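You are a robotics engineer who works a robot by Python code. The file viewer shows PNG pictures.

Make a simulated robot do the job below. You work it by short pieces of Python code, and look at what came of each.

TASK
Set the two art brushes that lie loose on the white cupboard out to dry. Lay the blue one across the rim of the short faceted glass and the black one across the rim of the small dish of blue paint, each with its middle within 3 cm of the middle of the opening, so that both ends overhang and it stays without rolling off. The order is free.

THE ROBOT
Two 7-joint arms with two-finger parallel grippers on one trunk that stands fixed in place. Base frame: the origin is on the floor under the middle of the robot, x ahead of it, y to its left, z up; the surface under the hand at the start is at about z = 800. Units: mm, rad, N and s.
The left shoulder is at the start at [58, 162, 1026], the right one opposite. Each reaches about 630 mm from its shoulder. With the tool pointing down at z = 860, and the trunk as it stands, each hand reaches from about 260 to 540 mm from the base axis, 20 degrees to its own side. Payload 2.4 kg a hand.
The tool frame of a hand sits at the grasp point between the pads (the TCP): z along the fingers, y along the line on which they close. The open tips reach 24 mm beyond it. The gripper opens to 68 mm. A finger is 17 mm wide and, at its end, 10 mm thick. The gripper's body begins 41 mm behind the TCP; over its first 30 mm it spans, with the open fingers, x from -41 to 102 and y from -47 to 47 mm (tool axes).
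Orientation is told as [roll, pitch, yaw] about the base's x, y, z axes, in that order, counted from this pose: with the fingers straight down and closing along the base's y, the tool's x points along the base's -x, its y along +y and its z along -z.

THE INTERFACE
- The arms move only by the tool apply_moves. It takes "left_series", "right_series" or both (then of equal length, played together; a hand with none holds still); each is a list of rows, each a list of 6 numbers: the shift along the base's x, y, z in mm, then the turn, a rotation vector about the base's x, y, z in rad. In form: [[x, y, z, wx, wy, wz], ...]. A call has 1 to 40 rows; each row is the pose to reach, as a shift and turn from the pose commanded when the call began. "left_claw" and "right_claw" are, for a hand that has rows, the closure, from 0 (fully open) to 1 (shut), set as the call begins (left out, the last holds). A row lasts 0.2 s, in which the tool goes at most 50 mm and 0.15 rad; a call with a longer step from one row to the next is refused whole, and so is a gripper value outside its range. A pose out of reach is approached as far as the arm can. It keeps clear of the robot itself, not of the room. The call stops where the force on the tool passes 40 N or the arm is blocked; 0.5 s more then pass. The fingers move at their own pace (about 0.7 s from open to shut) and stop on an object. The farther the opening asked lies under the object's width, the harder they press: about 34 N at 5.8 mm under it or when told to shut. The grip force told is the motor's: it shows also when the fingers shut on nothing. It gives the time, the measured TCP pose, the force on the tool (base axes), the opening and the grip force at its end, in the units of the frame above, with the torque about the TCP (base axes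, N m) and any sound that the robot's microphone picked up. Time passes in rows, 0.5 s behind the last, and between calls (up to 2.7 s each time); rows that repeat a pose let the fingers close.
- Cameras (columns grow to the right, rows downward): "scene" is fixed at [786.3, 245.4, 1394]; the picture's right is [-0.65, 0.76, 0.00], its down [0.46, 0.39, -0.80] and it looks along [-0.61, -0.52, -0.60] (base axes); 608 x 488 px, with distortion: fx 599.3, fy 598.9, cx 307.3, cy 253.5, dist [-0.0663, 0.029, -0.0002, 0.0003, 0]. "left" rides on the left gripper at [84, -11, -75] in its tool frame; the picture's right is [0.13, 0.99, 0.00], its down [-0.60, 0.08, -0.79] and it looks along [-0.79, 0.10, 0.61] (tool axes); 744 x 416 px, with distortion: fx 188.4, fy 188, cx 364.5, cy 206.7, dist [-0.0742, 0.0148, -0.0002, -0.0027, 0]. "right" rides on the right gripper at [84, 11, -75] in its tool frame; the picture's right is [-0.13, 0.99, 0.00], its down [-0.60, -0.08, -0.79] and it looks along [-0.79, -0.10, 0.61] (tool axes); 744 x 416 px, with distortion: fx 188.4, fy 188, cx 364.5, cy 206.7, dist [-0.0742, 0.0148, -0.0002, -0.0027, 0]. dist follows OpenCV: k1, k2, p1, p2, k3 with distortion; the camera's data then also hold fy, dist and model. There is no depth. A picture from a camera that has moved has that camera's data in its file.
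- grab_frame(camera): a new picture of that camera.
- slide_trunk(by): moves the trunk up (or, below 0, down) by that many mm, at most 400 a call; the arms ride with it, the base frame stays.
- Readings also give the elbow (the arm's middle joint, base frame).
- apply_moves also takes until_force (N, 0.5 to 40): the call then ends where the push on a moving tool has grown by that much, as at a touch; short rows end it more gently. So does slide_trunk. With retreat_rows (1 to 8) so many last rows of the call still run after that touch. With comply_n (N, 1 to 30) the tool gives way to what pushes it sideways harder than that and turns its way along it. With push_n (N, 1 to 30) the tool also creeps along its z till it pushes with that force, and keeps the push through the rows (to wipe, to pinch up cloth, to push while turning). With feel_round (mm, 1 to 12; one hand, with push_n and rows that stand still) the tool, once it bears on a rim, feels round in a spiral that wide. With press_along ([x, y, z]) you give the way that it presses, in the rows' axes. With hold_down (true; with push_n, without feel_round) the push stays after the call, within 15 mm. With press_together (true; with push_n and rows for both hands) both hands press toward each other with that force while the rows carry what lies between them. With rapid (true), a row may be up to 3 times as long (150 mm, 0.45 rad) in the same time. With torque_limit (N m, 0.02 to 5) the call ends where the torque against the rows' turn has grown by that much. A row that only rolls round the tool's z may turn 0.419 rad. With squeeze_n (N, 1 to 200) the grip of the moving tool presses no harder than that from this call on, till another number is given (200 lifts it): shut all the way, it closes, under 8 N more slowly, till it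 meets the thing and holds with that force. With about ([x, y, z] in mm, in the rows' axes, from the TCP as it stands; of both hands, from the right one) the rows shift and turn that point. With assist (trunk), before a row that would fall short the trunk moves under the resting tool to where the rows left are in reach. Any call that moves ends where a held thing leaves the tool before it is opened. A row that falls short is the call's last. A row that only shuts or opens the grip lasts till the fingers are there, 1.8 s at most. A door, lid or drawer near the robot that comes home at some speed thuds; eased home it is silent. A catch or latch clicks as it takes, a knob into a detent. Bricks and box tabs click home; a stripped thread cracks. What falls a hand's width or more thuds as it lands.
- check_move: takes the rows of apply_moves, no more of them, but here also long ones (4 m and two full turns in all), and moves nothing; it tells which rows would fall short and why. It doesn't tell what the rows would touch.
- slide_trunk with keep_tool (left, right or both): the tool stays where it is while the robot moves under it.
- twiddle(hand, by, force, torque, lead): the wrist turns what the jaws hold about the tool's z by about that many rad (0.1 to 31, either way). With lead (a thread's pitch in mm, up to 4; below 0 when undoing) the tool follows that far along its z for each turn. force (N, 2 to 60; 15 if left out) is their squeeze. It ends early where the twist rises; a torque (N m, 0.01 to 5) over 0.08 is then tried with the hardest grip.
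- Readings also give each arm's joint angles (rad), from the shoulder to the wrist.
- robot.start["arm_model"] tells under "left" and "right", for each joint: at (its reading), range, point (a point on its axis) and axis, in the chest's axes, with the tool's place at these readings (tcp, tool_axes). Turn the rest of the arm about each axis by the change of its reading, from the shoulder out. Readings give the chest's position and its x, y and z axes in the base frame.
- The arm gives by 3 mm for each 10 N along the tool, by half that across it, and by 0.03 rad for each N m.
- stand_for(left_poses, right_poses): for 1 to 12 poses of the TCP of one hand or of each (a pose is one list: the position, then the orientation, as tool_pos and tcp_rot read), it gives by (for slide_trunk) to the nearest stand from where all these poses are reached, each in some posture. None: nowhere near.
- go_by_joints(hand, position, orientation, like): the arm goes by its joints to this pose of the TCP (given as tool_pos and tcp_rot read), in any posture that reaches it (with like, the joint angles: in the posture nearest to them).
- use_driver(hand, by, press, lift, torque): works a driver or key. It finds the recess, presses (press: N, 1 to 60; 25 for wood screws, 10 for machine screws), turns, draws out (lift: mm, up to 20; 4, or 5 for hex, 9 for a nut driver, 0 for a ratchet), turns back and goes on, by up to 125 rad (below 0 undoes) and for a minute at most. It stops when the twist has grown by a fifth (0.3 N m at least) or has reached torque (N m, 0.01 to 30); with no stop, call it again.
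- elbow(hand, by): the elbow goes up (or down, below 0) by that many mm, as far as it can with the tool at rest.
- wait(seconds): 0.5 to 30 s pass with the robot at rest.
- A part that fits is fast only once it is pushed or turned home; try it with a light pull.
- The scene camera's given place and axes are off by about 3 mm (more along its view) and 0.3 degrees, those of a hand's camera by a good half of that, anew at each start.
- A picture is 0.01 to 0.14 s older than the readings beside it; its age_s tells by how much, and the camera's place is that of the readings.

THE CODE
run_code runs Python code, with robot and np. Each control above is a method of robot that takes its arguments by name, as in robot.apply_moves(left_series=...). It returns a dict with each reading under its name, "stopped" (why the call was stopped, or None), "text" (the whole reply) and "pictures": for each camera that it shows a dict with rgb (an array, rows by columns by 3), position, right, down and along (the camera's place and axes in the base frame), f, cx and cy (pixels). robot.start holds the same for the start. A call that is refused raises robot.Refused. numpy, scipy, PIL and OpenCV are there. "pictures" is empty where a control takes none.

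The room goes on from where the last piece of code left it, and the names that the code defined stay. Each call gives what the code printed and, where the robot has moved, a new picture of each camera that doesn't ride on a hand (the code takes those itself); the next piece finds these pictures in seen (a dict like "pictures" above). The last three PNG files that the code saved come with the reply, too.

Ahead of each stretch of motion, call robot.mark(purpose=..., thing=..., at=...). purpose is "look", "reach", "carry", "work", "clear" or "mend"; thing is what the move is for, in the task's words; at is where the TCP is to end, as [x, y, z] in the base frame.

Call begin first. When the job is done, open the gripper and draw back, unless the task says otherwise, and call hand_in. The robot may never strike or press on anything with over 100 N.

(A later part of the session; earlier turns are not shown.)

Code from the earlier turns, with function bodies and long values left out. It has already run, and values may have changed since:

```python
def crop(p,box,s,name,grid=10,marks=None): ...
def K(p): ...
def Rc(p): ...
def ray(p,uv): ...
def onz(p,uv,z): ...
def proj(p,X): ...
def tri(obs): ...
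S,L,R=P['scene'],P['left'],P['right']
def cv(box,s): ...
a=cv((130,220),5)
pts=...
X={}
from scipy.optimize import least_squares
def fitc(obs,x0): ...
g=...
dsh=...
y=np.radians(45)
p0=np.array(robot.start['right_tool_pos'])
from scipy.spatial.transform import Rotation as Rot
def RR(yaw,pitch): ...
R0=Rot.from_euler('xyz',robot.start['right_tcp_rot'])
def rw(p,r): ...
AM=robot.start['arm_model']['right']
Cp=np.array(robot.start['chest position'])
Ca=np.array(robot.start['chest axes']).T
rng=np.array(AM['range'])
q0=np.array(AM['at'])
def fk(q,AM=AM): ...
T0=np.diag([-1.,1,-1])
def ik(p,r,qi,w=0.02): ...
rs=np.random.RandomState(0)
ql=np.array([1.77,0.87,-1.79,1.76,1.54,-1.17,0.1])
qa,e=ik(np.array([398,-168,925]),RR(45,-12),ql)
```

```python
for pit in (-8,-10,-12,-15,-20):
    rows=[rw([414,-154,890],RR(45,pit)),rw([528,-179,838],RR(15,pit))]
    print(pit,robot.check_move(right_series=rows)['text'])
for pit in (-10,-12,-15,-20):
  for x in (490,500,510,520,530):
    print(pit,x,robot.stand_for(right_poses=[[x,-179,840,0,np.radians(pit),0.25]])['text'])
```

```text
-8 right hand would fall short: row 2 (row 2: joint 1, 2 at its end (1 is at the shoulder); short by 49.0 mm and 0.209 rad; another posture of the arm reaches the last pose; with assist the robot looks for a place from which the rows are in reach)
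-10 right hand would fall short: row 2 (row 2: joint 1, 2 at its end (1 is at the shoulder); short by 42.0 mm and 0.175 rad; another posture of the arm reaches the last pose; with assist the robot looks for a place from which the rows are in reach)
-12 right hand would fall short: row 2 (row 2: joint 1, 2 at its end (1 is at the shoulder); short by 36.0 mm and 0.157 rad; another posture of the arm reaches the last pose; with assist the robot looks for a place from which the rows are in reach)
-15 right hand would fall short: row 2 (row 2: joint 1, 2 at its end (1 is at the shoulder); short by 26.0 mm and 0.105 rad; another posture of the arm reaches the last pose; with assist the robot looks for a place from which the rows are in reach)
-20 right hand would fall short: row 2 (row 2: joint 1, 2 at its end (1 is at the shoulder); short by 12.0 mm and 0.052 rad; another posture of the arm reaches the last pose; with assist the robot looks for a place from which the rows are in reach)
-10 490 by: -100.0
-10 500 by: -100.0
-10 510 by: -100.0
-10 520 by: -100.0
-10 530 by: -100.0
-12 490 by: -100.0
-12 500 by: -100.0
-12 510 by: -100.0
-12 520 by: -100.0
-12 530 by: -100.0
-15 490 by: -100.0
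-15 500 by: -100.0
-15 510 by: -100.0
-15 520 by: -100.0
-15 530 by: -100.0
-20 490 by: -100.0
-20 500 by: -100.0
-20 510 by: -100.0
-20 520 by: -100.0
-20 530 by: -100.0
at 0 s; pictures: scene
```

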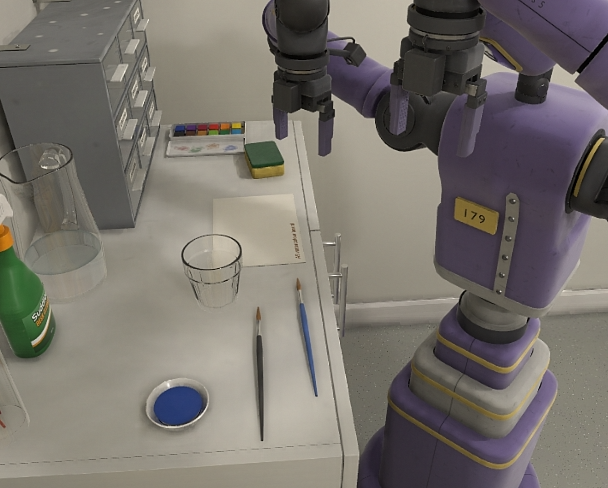

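```python
pa=[404,-163,895]
qa,e=ik(np.array(pa),RR(45,-10),ql);print(qa,e)
robot.mark(purpose='reach',thing='black brush',at=[414,-154,824])
r=robot.go_by_joints(hand='right',position=pa,orientation=[0,np.radians(-10),np.radians(45)],like=list(qa))
print(r['text'])
def snap():
    return robot.grab_frame(camera='scene')['pictures']['scene'],robot.grab_frame(camera='left')['pictures']['left'],robot.grab_frame(camera='right')['pictures']['right']
S1,L1,R1=snap()
crop(R1,(0,0,744,416),2,'a.png',grid=50)
```

```text
[ 1.94  0.91 -1.72  1.8   1.69 -1.39  0.09] 6.977830946280038e-06
t: 3.8
left_tool_pos: [276.0, -22.4, 1136.1]
left_tcp_rot: [0.003, 0.001, 0.003]
left_ft_force: [-0.2, 0.2, 0.2]
left_torque: [-0.01, 0.03, -0.04]
left_width: 67.8
left_gripper_force: 0.0
left_joint angles: [2.482, 0.127, -1.316, 1.314, 2.279, -2.018, 1.457]
left_elbow: [229.1, 166.6, 1194.8]
right_tool_pos: [403.8, -163.2, 896.3]
right_tcp_rot: [0.005, -0.176, 0.784]
right_ft_force: [0.5, 0.0, 0.0]
right_torque: [0.0, -0.03, -0.01]
right_width: 68.0
right_gripper_force: 0.1
right_joint angles: [1.916, 0.929, -1.665, 1.824, 1.676, -1.421, 0.108]
right_elbow: [222.7, -337.6, 1051.4]
trunk travel left (down, up): [-241.0, 608.0]
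chest position: [43.6, -0.9, 1025.7]
chest axes: [[0.9871, 0.0002, -0.1601], [0.0, 1.0, 0.0015], [0.1601, -0.0014, 0.9871]]
at 4 s; pictures: scene, a.png
```

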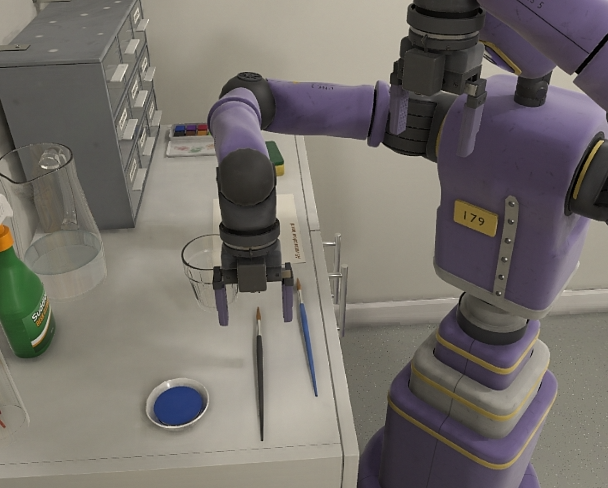

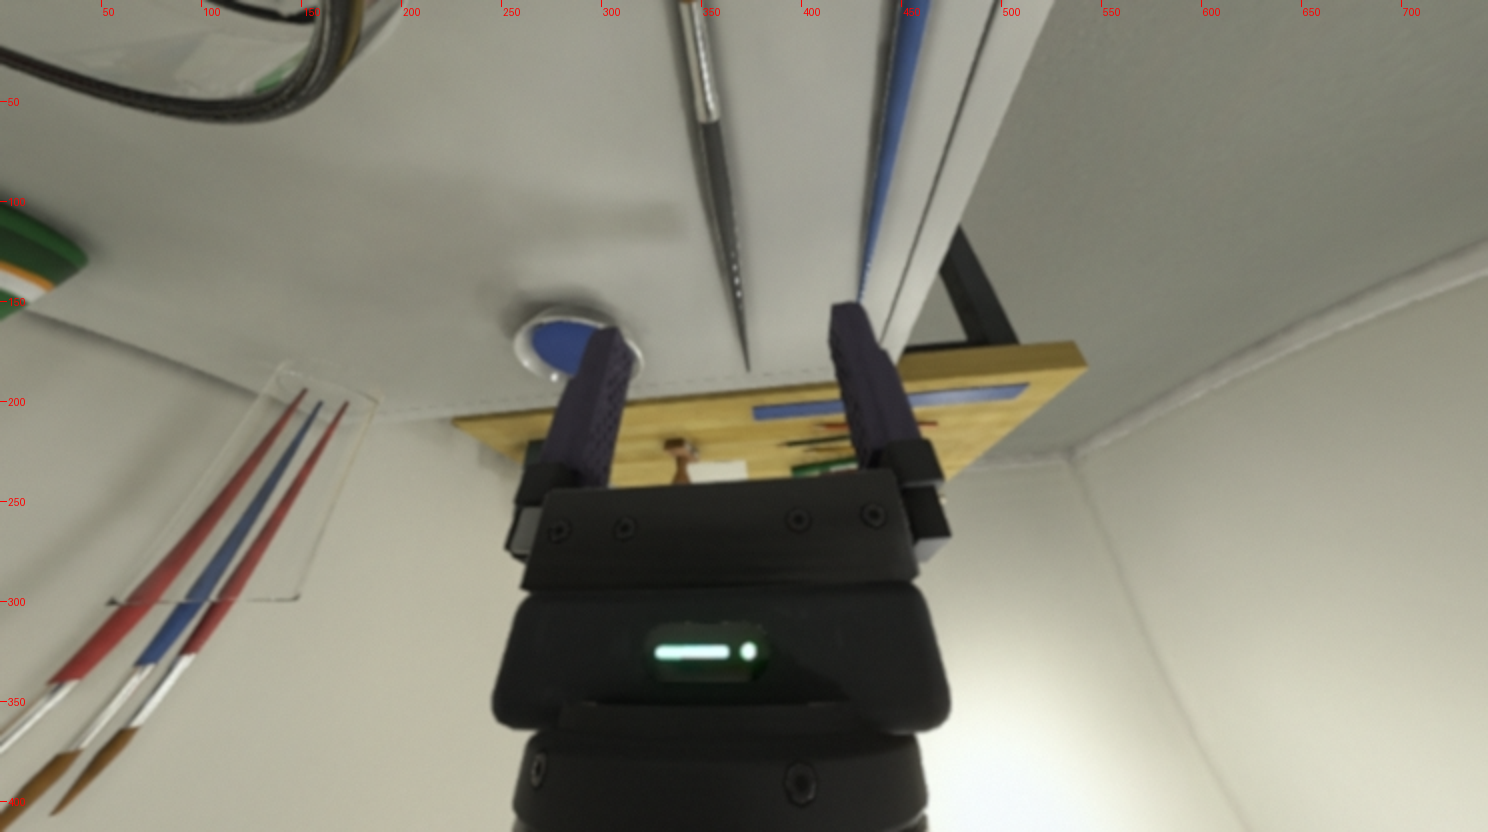

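```python
crop(R1,(320,0,480,200),6,'a.png',marks=proj(R1,[X['bk_f1'],X['bk_f2'],X['bk_end'],X['bl_end']]))
crop(R1,(240,135,340,205),12,'b.png')
crop(S1,(190,240,320,345),9,'c.png')
print({k:v for k,v in R1.items() if k!='rgb'})
cmdp=np.array(pa,float);cmdr=RR(45,-10)
def rw(p,r): return list(np.array(p,float)-cmdp)+list((r*cmdr.inv()).as_rotvec())
pit=-10
for yd in (15,30,45):
    rows=[rw([414,-154,824],RR(45,pit)),rw([414,-154,870],RR(45,pit)),rw([530,-180,870],RR(yd,pit)),rw([530,-180,835],RR(yd,pit)),rw([520,-180,890],RR(yd,pit)),rw([327,-147,900],RR(47,0)),rw([327,-147,824],RR(47,0)),rw([327,-147,940],RR(47,0)),rw([359,-294,940],RR(47,0)),rw([359,-294,910],RR(47,0)),rw([340,-280,1000],RR(47,0))]
    print(yd,robot.check_move(right_series=rows)['text'])
```

```text
{'position': array([ 330.6, -224.6,  953.8]), 'right': array([-0.61,  0.79,  0.03]), 'down': array([0.38, 0.26, 0.89]), 'along': array([ 0.7 ,  0.55, -0.46]), 'f': 188.4, 'cx': 364.5, 'cy': 206.7, 'fy': 188.0, 'dist': array([-0.07,  0.01, -0.  , -0.  ,  0.  ]), 'model': 'radial', 'age_s': 0.109}
15 every row is in reach
30 every row is in reach
45 every row is in reach
at 4 s; pictures: scene, a.png, b.png, c.png
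```

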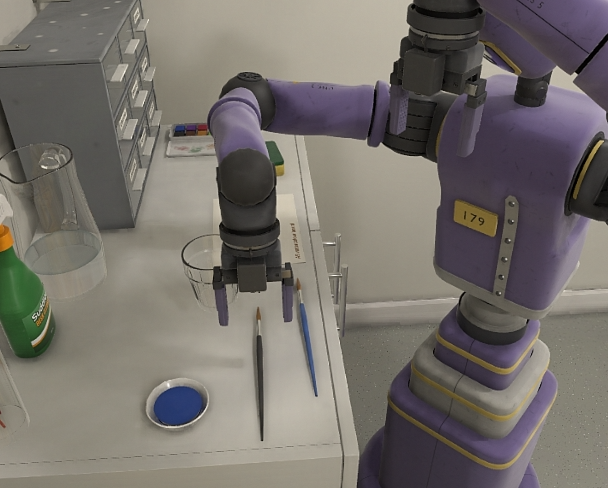

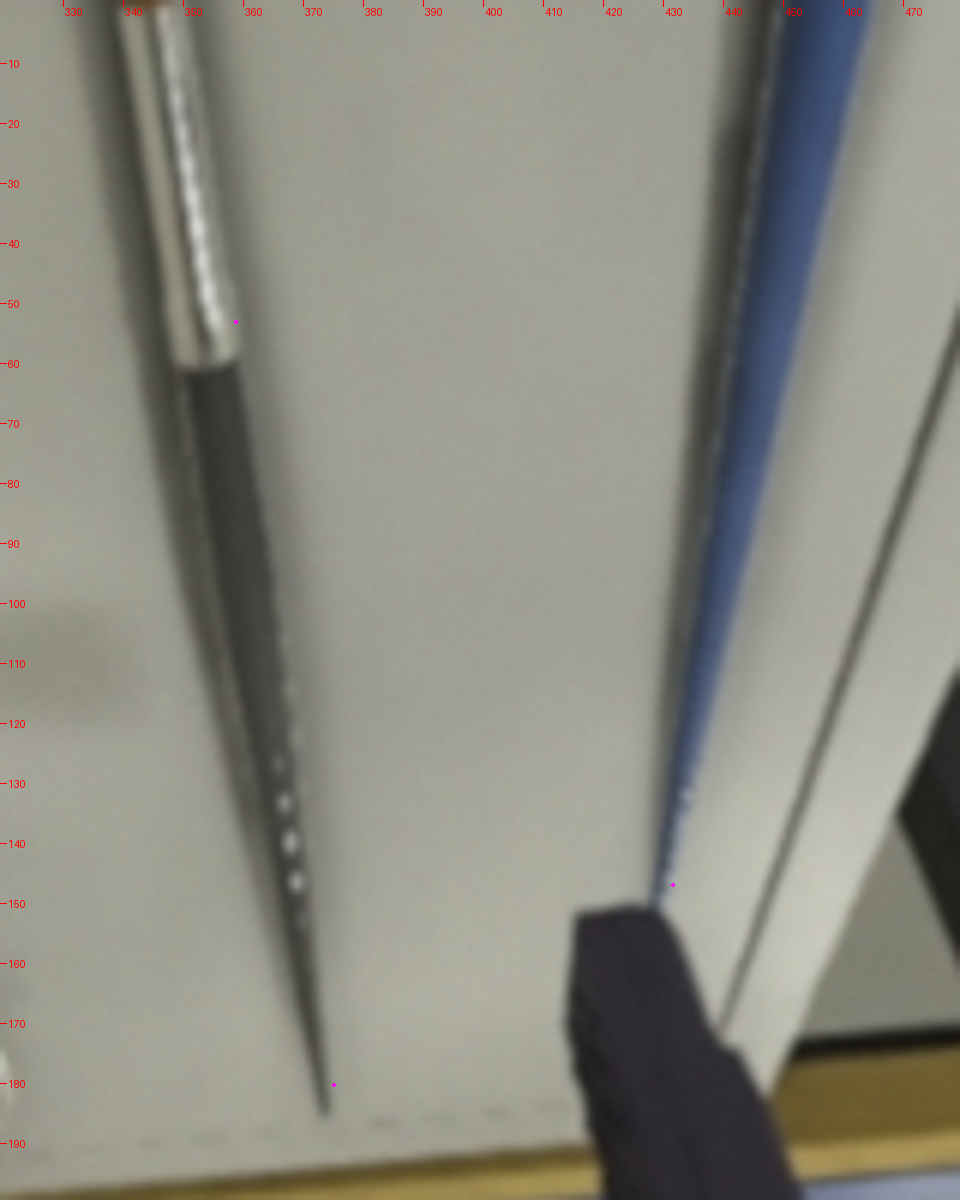

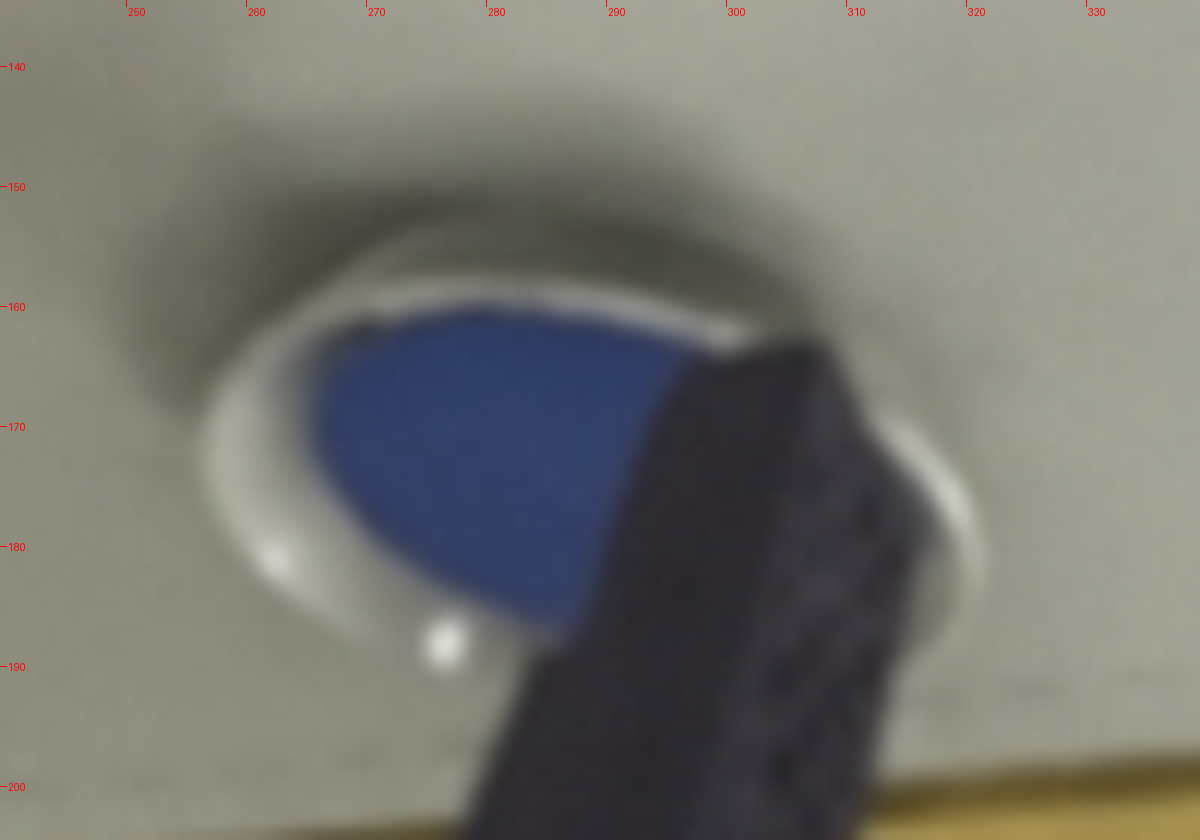

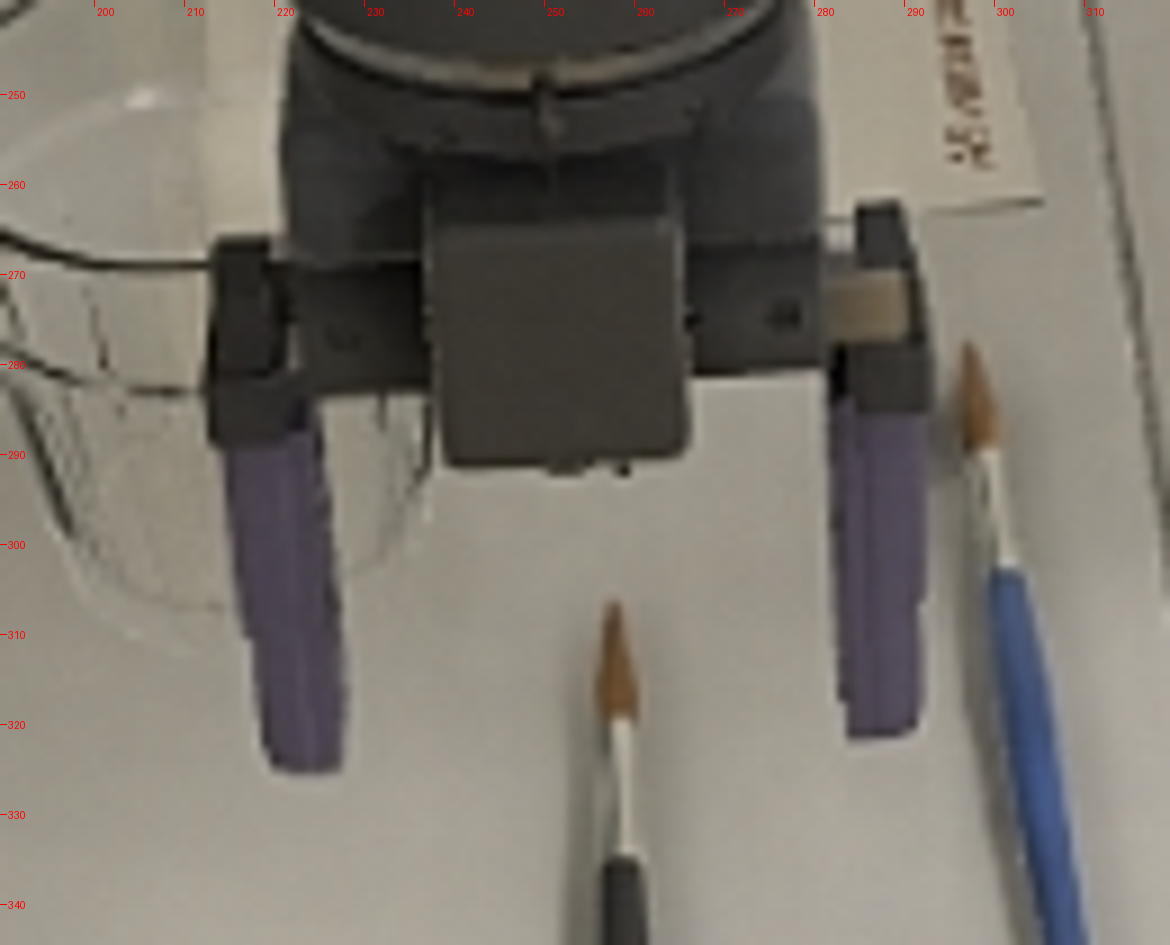

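```python
d=cv((320,0),6);e_=cv((240,135),12);f_=cv((190,240),9)
def toolpose(r): return np.array(r['right_tool_pos']),Rot.from_euler('xyz',r['right_tcp_rot']).as_matrix()@T0
tp,tR=toolpose(r)
print('tips pred',proj(S,[tp+tR@[-7,-39,24],tp+tR@[-7,39,24]]),f_(306,772),f_(882,738))
print('cam in tool',tR.T@(R1['position']-tp), (tR.T@Rc(R1)).T)
tp0,tR0=toolpose(robot.start);print(tR0.T@(R['position']-tp0),(tR0.T@Rc(R)).T)
print(tri([(S,a(647,576)),(R1,d(204,360))]),tri([(S,a(660,1105)),(R1,d(325,1117))]),tri([(S,a(644,501)),(R1,d(143,2))]))
cams={'S':S,'L':L,'R':R,'R1':R1}
nm=lambda p:[k for k,v in cams.items() if v is p][0]
OB={k:[(nm(p),uv) for p,uv in o] for k,o in pts.items() if k!='paint'}
OB['bk_f1'].append(('R1',d(143,2)));OB['bk_f2'].append(('R1',d(204,360)));OB['bk_end'].append(('R1',d(325,1117)))
CI={'glass':[(nm(p),uv) for p,uv in g]+[('R1',np.array(q)/2-.25) for q in [(10,58),(100,91),(200,110),(270,105),(310,82)]],
    'dish':[(nm(p),uv) for p,uv in dsh]+[('R1',e_(*q)) for q in [(203,460),(230,375),(300,310),(400,280),(520,272),(650,288),(750,320),(910,415),(968,490),(986,570),(960,630),(240,555),(330,625)]],
    'paint':[('S',a(*q)) for q in [(119,940),(140,883),(195,842),(260,830),(325,852),(360,915),(335,975),(280,1012),(215,1024),(150,1000)]]+[('R1',e_(*q)) for q in [(310,420),(335,490),(400,565),(480,605),(550,630)]]}
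KN=[('S',tp+tR@[-7,-39,24],f_(306,772)),('S',tp+tR@[-7,39,24],f_(882,738))]
def adj(p,v):
    q=dict(p);M=Rot.from_rotvec(v[3:]).as_matrix()@Rc(p)
    q['position']=p['position']+v[:3];q['right'],q['down'],q['along']=M.T;return q
def BA():
    cn=list(cams);pn=list(OB);ci=list(CI)
    C0={'glass':[359,-294,887,41],'dish':[532,-178,815,38],'paint':[532,-178,807,30]}
    x0=np.r_[np.zeros(6*len(cn)),np.ravel([X[k] for k in pn]),np.ravel([C0[k] for k in ci])]
    def un(x):
        n=6*len(cn);m=n+3*len(pn)
        return dict(zip(cn,x[:n].reshape(-1,6))),dict(zip(pn,x[n:m].reshape(-1,3))),dict(zip(ci,x[m:].reshape(-1,4)))
    def f(x):
        cv_,xs,cs=un(x);C={k:adj(cams[k],v) for k,v in cv_.items()};res=[]
        for k,v in cv_.items(): res+=list(v/(np.array([3,3,3,.005,.005,.005]) if k=='S' else np.array([2,2,2,.005,.005,.005])))
        for k in pn:
            for c_,uv in OB[k]: res+=list((proj(C[c_],xs[k])[0]-uv)/.7)
        for k in ci:
            for c_,uv in CI[k]:
                Q=onz(C[c_],uv,cs[k][2]);v=Q[:2]-cs[k][:2];Q[:2]=cs[k][:2]+v/np.linalg.norm(v)*cs[k][3]
                res.append((np.linalg.norm(v)-cs[k][3])/(1 if c_ not in('L','R') else 2))
        for c_,Q,uv in KN: res+=list((proj(C[c_],Q)[0]-uv)/1.5)
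        return np.array(res)
    s=least_squares(f,x0,x_scale='jac',loss='soft_l1');print('cost',s.cost,len(s.fun));return un(s.x)
cvs,XS,CS=BA()
np.set_printoptions(precision=3)
for D in (cvs,XS,CS):
    for k,v in D.items():print(k,v)
```

```text
tips pred [[225.45 323.46]
 [287.86 319.8 ]] [223.5  325.28] [287.5 321.5]
cam in tool [ 83.65   8.58 -73.24] [[-0.13  0.99  0.  ]
 [-0.6  -0.08 -0.8 ]
 [-0.79 -0.1   0.61]]
[ 82.97  11.55 -75.6 ] [[-0.13  0.99  0.  ]
 [-0.6  -0.08 -0.79]
 [-0.79 -0.1   0.61]]
(array([ 381.44, -187.42,  807.4 ]), [array([-1.2, -0. ]), array([ 2.4, -0.4])]) (array([500.53, -69.16, 800.61]), [array([-1.4,  0. ]), array([ 1.1, -0.1])]) (array([ 360.1 , -209.08,  807.05]), [array([-1.1, -0. ]), array([ 2.8, -0.4])])
cost 13.917515161135647 161
S [-2.402 -1.826 -0.489  0.002 -0.     0.001]
L [ 1.279  0.248  0.526 -0.    -0.004  0.002]
R [-1.406  0.313  0.591  0.001  0.001 -0.   ]
R1 [-3.199  0.178  0.97   0.001  0.01  -0.   ]
bl_tip [ 250.01  -229.922  805.082]
bl_f1 [ 269.981 -208.785  805.779]
bl_f2 [ 291.109 -185.123  806.39 ]
bl_end [405.158 -63.475 799.108]
bk_tip [ 336.521 -230.925  804.541]
bk_f1 [ 356.953 -209.599  805.123]
bk_f2 [ 378.616 -187.556  805.878]
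bk_end [497.421 -69.398 799.468]
paper [ 208.345 -250.68   800.762]
paper2 [ 314.273 -350.662  800.933]
glass [ 359.827 -293.247  888.246   41.032]
dish [ 530.18  -178.514  812.87    38.597]
paint [ 530.621 -178.573  807.857   29.358]
at 4 s; pictures: none, as the robot has not moved
```

```python
def path(wps,step=30,astep=0.1,ease=True):
    """rows through waypoints [(p,rot)], corners rounded, eased at both ends"""
    ps=np.array([cmdp]+[np.array(w[0],float) for w in wps]);rv=np.array([np.zeros(3)]+[(w[1]*cmdr.inv()).as_rotvec() for w in wps])
    V=np.c_[ps-cmdp,rv]
    for _ in range(3 if len(V)>2 else 0):
        N=[V[0]]
        for i in range(len(V)-1):
            if i>0:N.append(.75*V[i]+.25*V[i+1])
            if i<len(V)-2:N.append(.25*V[i]+.75*V[i+1])
        N.append(V[-1]);V=np.array(N)
    D=np.diff(V,axis=0);c=np.r_[0,np.cumsum(np.maximum(np.linalg.norm(D[:,:3],axis=1)/step,np.linalg.norm(D[:,3:],axis=1)/astep))]
    n=max(2,int(np.ceil(c[-1]*(1.5 if ease else 1))));t=np.arange(1,n+1)/n
    if ease:t=3*t*t-2*t**3
    return np.array([np.interp(t*c[-1],c,V[:,j]) for j in range(6)]).T
def go(wps,step=30,astep=0.1,ease=True,**kw):
    global cmdp,cmdr
    rows=path(wps,step,astep,ease)
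    r=robot.apply_moves(right_series=rows.tolist(),**kw)
    if r['stopped'] is None: cmdp=np.array(wps[-1][0],float);cmdr=wps[-1][1]
    show(r);return r
def show(r):
    print('\n'.join(l for l in r['text'].split('\n') if not l.startswith(('left_','chest axes','trunk'))));print('stopped:',r['stopped'])
robot.mark(purpose='reach',thing='black brush',at=[412,-156,824])
r2=go([([412.2,-155.8,831],RR(45,-10))],right_claw=0.58)
S2,L2,R2=snap()
tp2,tR2=toolpose(r2)
crop(R2,(270,0,470,260),4,'a.png',marks=proj(R2,[XS[k] for k in('bk_tip','bk_f1','bk_f2','bk_end')]))
crop(S2,(215,300,305,450),7,'b.png')
crop(R2,(0,0,744,416),2,'c.png',grid=50)
```

```text
t: 5.1
right_tool_pos: [410.7, -155.7, 830.9]
right_tcp_rot: [0.001, -0.175, 0.785]
right_ft_force: [-0.2, -0.4, 0.9]
right_torque: [-0.01, 0.01, -0.04]
right_width: 29.3
right_gripper_force: 0.0
right_joint angles: [1.758, 0.883, -1.717, 1.789, 1.536, -1.271, 0.127]
right_elbow: [230.2, -334.1, 1025.2]
right joints allow a turn about the tool's z of: [2.793, -2.967]
chest position: [43.7, -0.9, 1025.7]
stopped: None
at 5 s; pictures: scene, a.png, b.png, c.png
```

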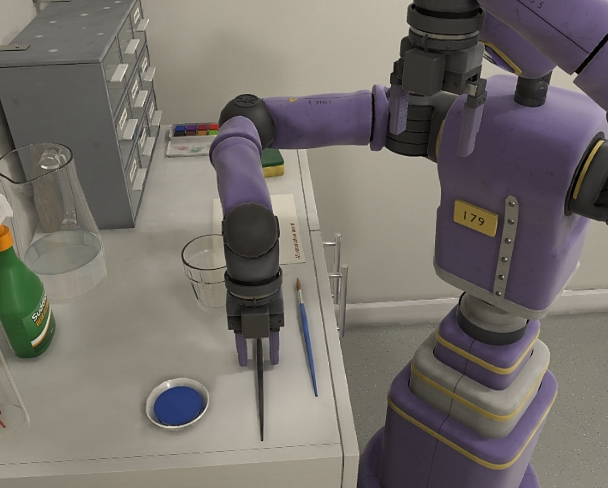

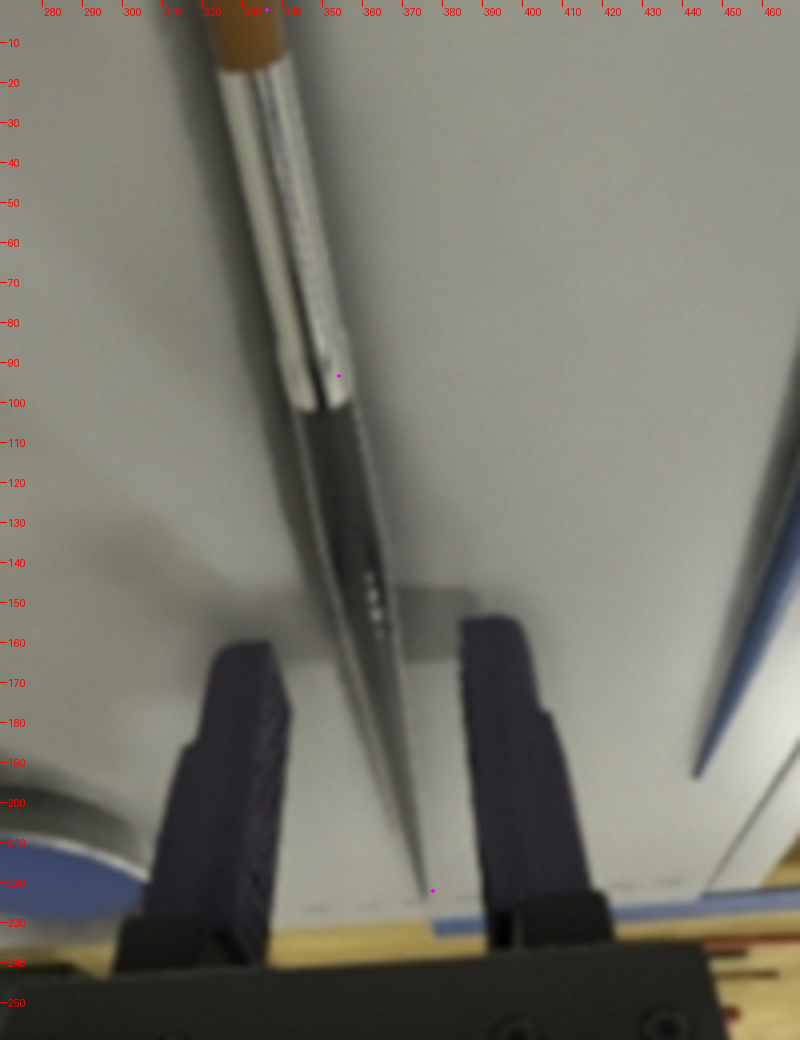

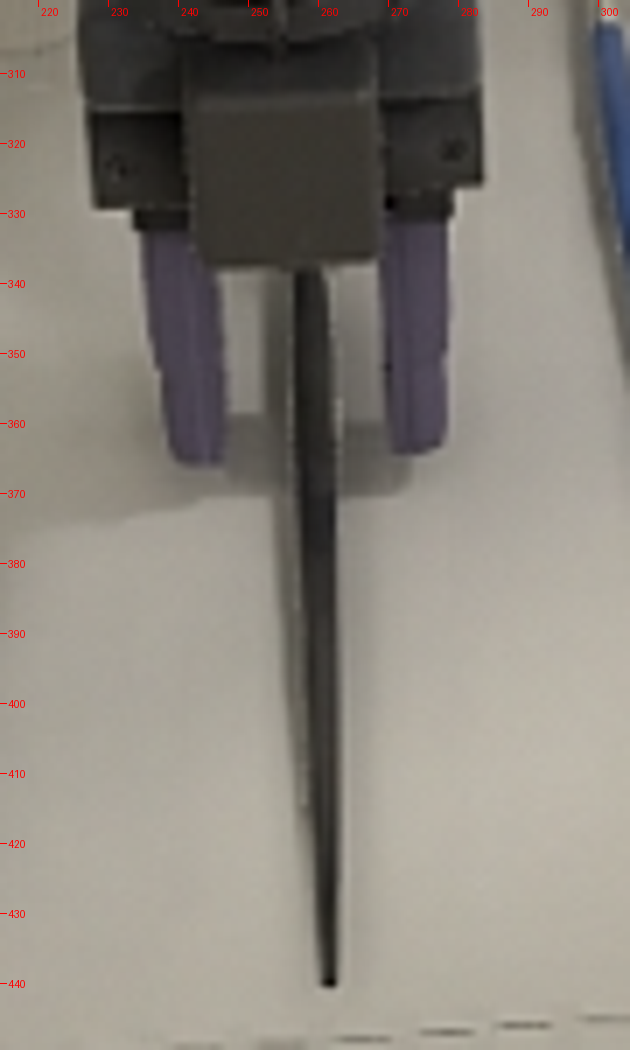

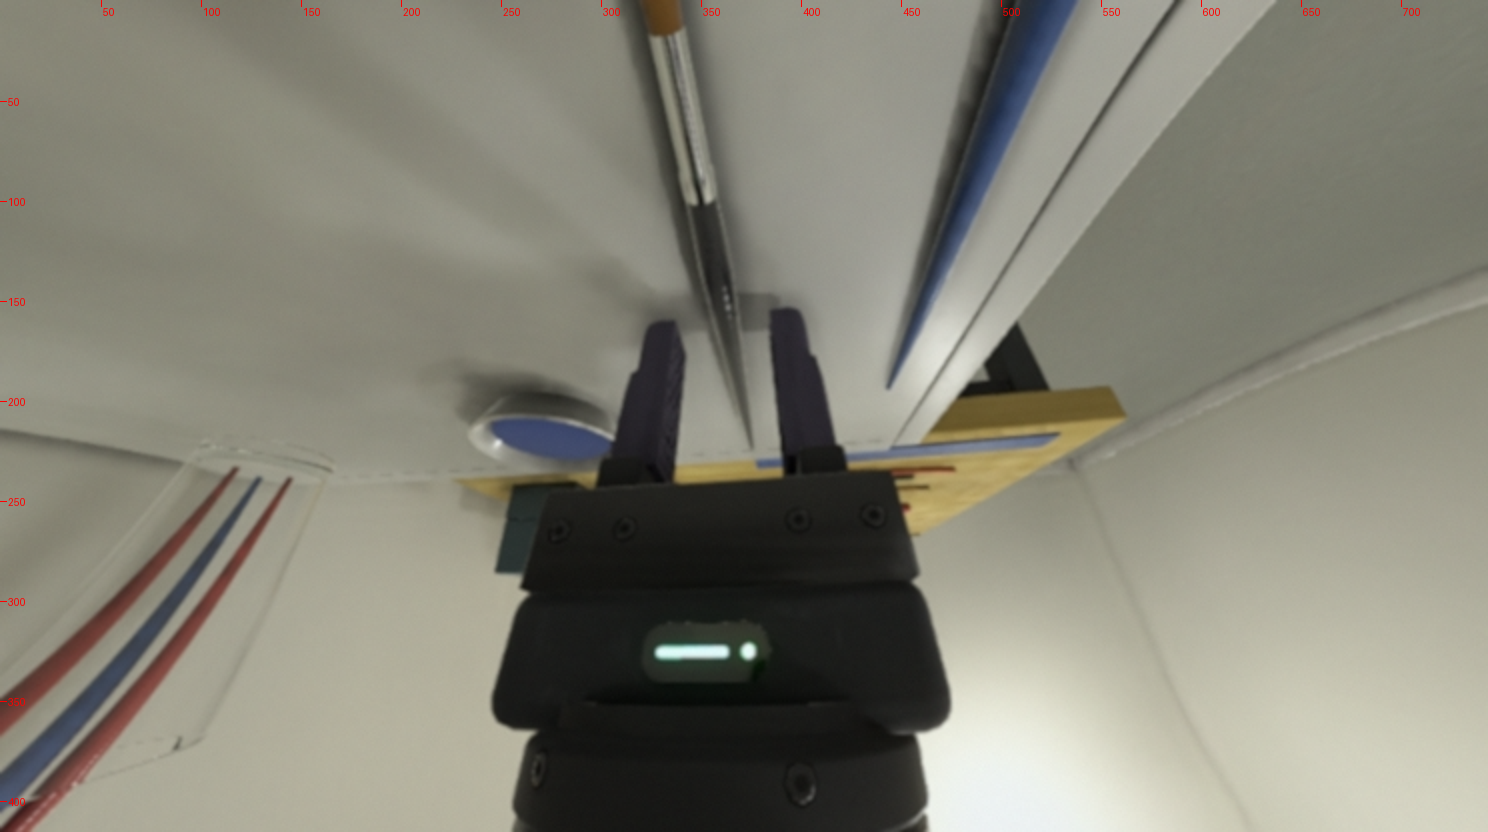

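```python
zs=[-2,-4,-5,-6,-7,-8,-9,-10,-11,-12]
rows=[[0,0,z,0,0,0] for z in zs]+[[0,0,zs[-1]+1.2,0,0,0]]
r3=robot.apply_moves(right_series=rows,until_force=2.5,retreat_rows=1);show(r3)
S3,L3,R3=snap()
crop(R3,(300,90,420,240),7,'a.png')
crop(S3,(215,300,305,450),7,'b.png')
```

```text
t: 7.4
right_tool_pos: [410.9, -154.9, 826.5]
right_tcp_rot: [0.001, -0.175, 0.785]
right_ft_force: [-0.6, 0.0, 0.0]
right_torque: [-0.02, -0.02, -0.01]
right_width: 29.3
right_gripper_force: 0.1
right_joint angles: [1.744, 0.881, -1.719, 1.789, 1.524, -1.262, 0.131]
right_elbow: [230.8, -328.5, 1020.0]
right joints allow a turn about the tool's z of: [2.793, -2.967]
a touch in row 7; it went on from row 11
chest position: [43.7, -0.8, 1025.7]
stopped: None
at 7 s; pictures: scene, a.png, b.png
```

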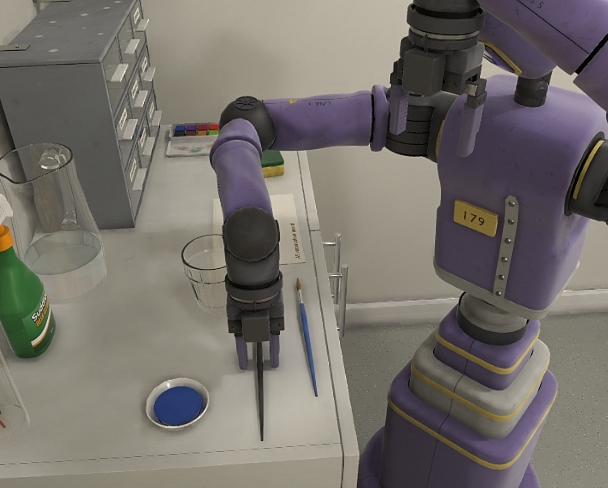

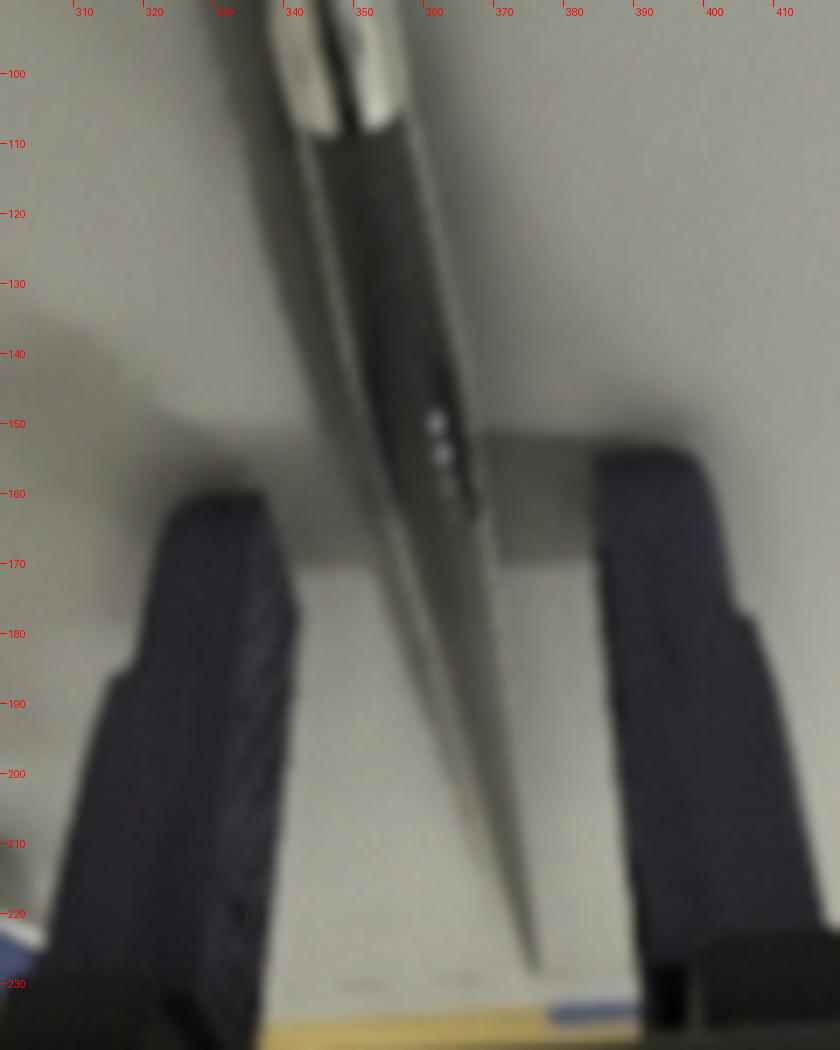

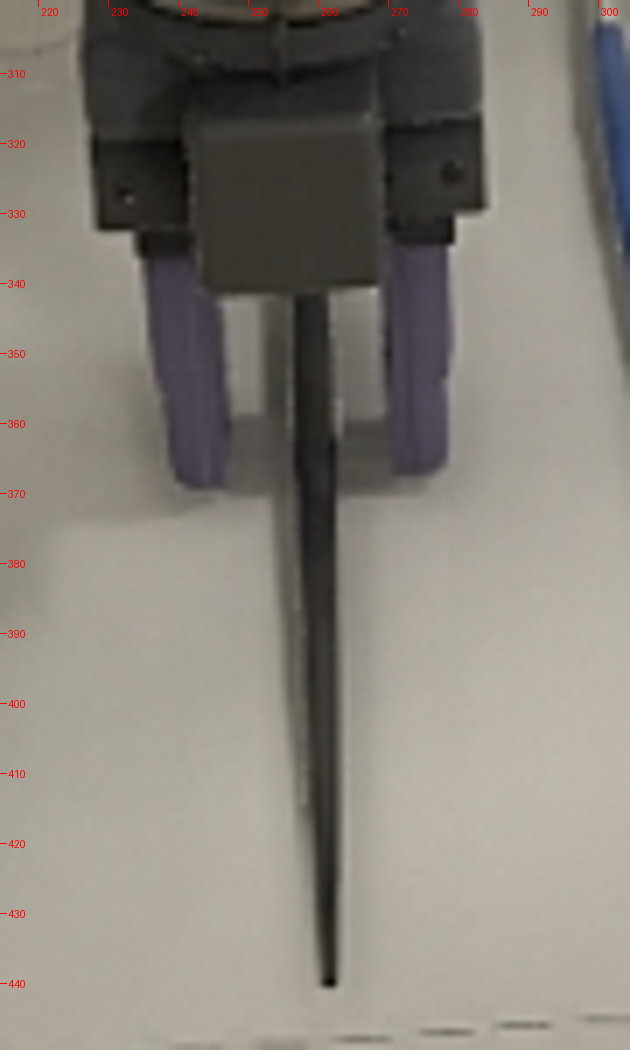

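```python
cmdp=np.array([412.0,-155.5,826.5])
r4=robot.apply_moves(right_series=[[0]*6],right_claw=1.0,squeeze_n=12);show(r4)
S4,L4,R4=snap()
crop(R4,(270,0,470,260),4,'a.png')
crop(S4,(215,300,305,450),7,'b.png')
crop(R4,(220,180,350,250),9,'c.png')
```

```text
t: 9.2
right_tool_pos: [411.9, -156.0, 827.5]
right_tcp_rot: [0.004, -0.173, 0.783]
right_ft_force: [-0.1, -0.8, 0.0]
right_mean force: [0.15, -0.17, 0.12]
right_torque: [0.03, 0.05, 0.0]
right_width: 7.6
right_gripper_force: 24.6
right_joint angles: [1.744, 0.881, -1.714, 1.784, 1.531, -1.265, 0.122]
right_elbow: [230.8, -328.5, 1020.0]
right joints allow a turn about the tool's z of: [2.793, -2.967]
chest position: [43.7, -0.8, 1025.7]
stopped: None
at 9 s; pictures: scene, a.png, b.png, c.png
```

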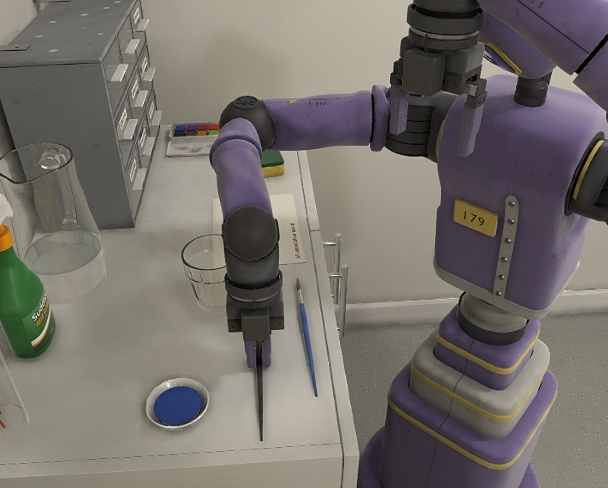

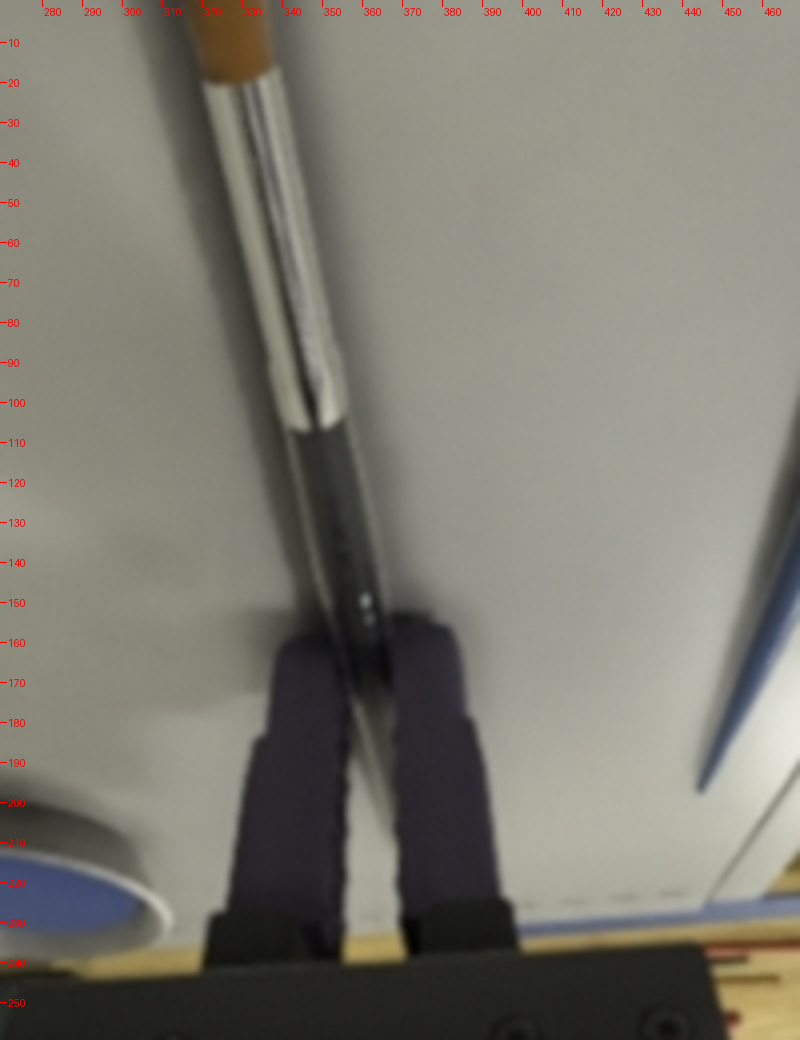

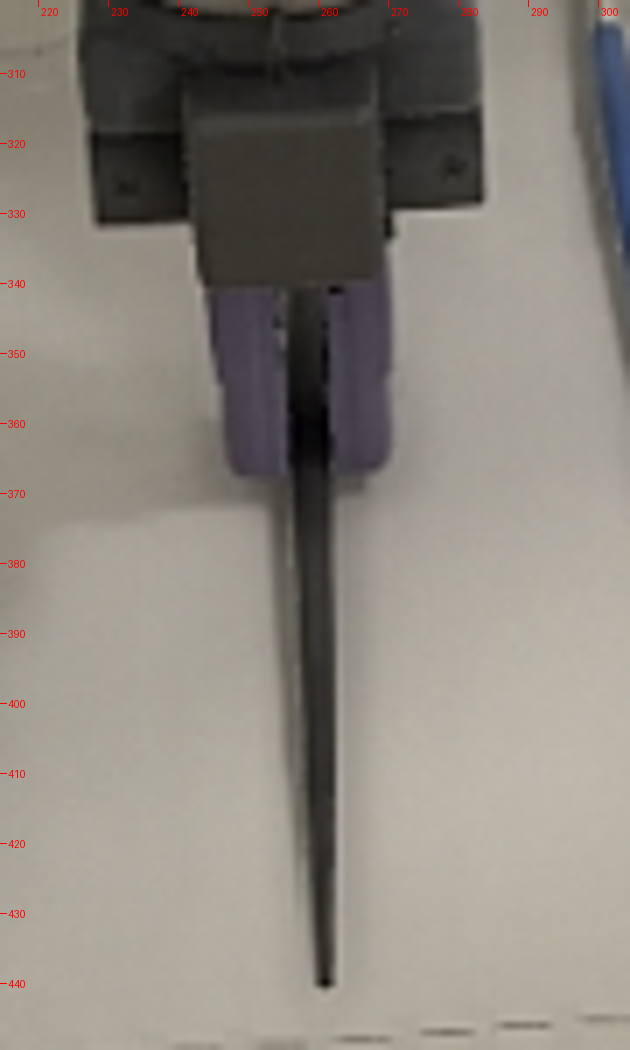

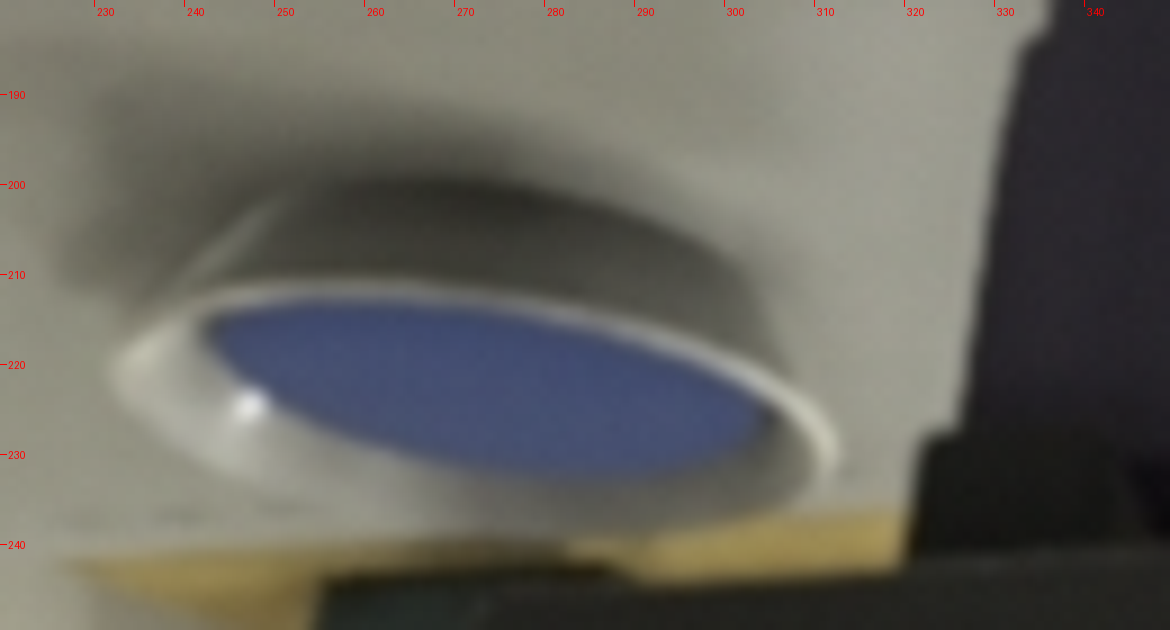

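```python
h=cv((220,180),9);h2=cv((270,0),4)
cams['R4']=R4;cams['R2']=R2
CI['dish']+=[('R4',h(*q)) for q in [(108,370),(140,332),(220,291),(350,278),(500,290),(650,323),(770,370),(830,420),(838,460),(800,500),(130,410),(220,470)]]
CI['paint']+=[('R4',h(*q)) for q in [(200,330),(300,422),(420,461),(560,479),(690,468),(770,425)]]
OB['bl_end']+=[('R4',h2(699,793)),('R2',h2(695,779))]
OB['bk_end']+=[('R2',h2(426,897))];OB['bk_f2']+=[('R2',h2(322,404))];OB['bk_f1']+=[('R2',h2(253,62))]
cvs,XS,CS=BA()
for D in (cvs,XS,CS):
    for k,v in D.items():print(k,v)
dc=CS['dish'][:2];yd=25;u=np.array([np.cos(np.radians(yd)),np.sin(np.radians(yd))])
tg=dc-4*u
robot.mark(purpose='carry',thing='black brush',at=[float(tg[0]),float(tg[1]),841])
r5=go([([412,-155.5,868],RR(45,-10)),([tg[0]-12,tg[1]+2,874],RR(yd+2,-11)),([tg[0],tg[1],851],RR(yd,-11))],step=28)
S5,L5,R5=snap()
crop(R5,(270,0,470,260),4,'a.png')
crop(S5,(110,320,250,488),6,'b.png')
crop(L5,(240,110,340,210),9,'c.png')
```

```text
cost 18.908075862576233 201
S [-1.891 -1.7   -0.428  0.001 -0.001  0.001]
L [ 1.822  0.229  0.606  0.    -0.006  0.002]
R [-0.537  0.434  0.774  0.001 -0.001 -0.001]
R1 [-2.052  0.32   1.319  0.001  0.009 -0.001]
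R4 [-0.58   0.746 -0.557  0.002  0.004  0.001]
R2 [-2.217 -0.396  0.191 -0.     0.001  0.002]
bl_tip [ 251.295 -229.74   805.645]
bl_f1 [ 271.261 -208.63   806.363]
bl_f2 [ 292.39  -184.995  806.994]
bl_end [406.988 -63.597 799.96 ]
bk_tip [ 337.748 -230.786  805.208]
bk_f1 [ 358.114 -209.367  805.808]
bk_f2 [ 379.922 -187.608  806.536]
bk_end [498.552 -69.379 800.165]
paper [ 209.604 -250.476  801.314]
paper2 [ 315.541 -350.538  801.359]
glass [ 360.881 -293.082  888.835   41.022]
dish [ 531.23  -178.519  813.587   38.556]
paint [ 531.561 -178.553  808.531   29.496]
t: 11.9
right_tool_pos: [528.6, -179.4, 851.3]
right_tcp_rot: [-0.001, -0.195, 0.433]
right_ft_force: [-0.2, 1.0, -0.7]
right_torque: [-0.04, 0.02, 0.03]
right_width: 7.6
right_gripper_force: 24.2
right_joint angles: [1.731, 0.51, -1.614, 0.918, 1.6, -1.34, -0.024]
right_elbow: [279.1, -253.7, 1019.6]
right joints allow a turn about the tool's z of: [2.967, -2.793]
chest position: [43.3, -1.6, 1026.7]
stopped: None
at 12 s; pictures: scene, a.png, b.png, c.png
```

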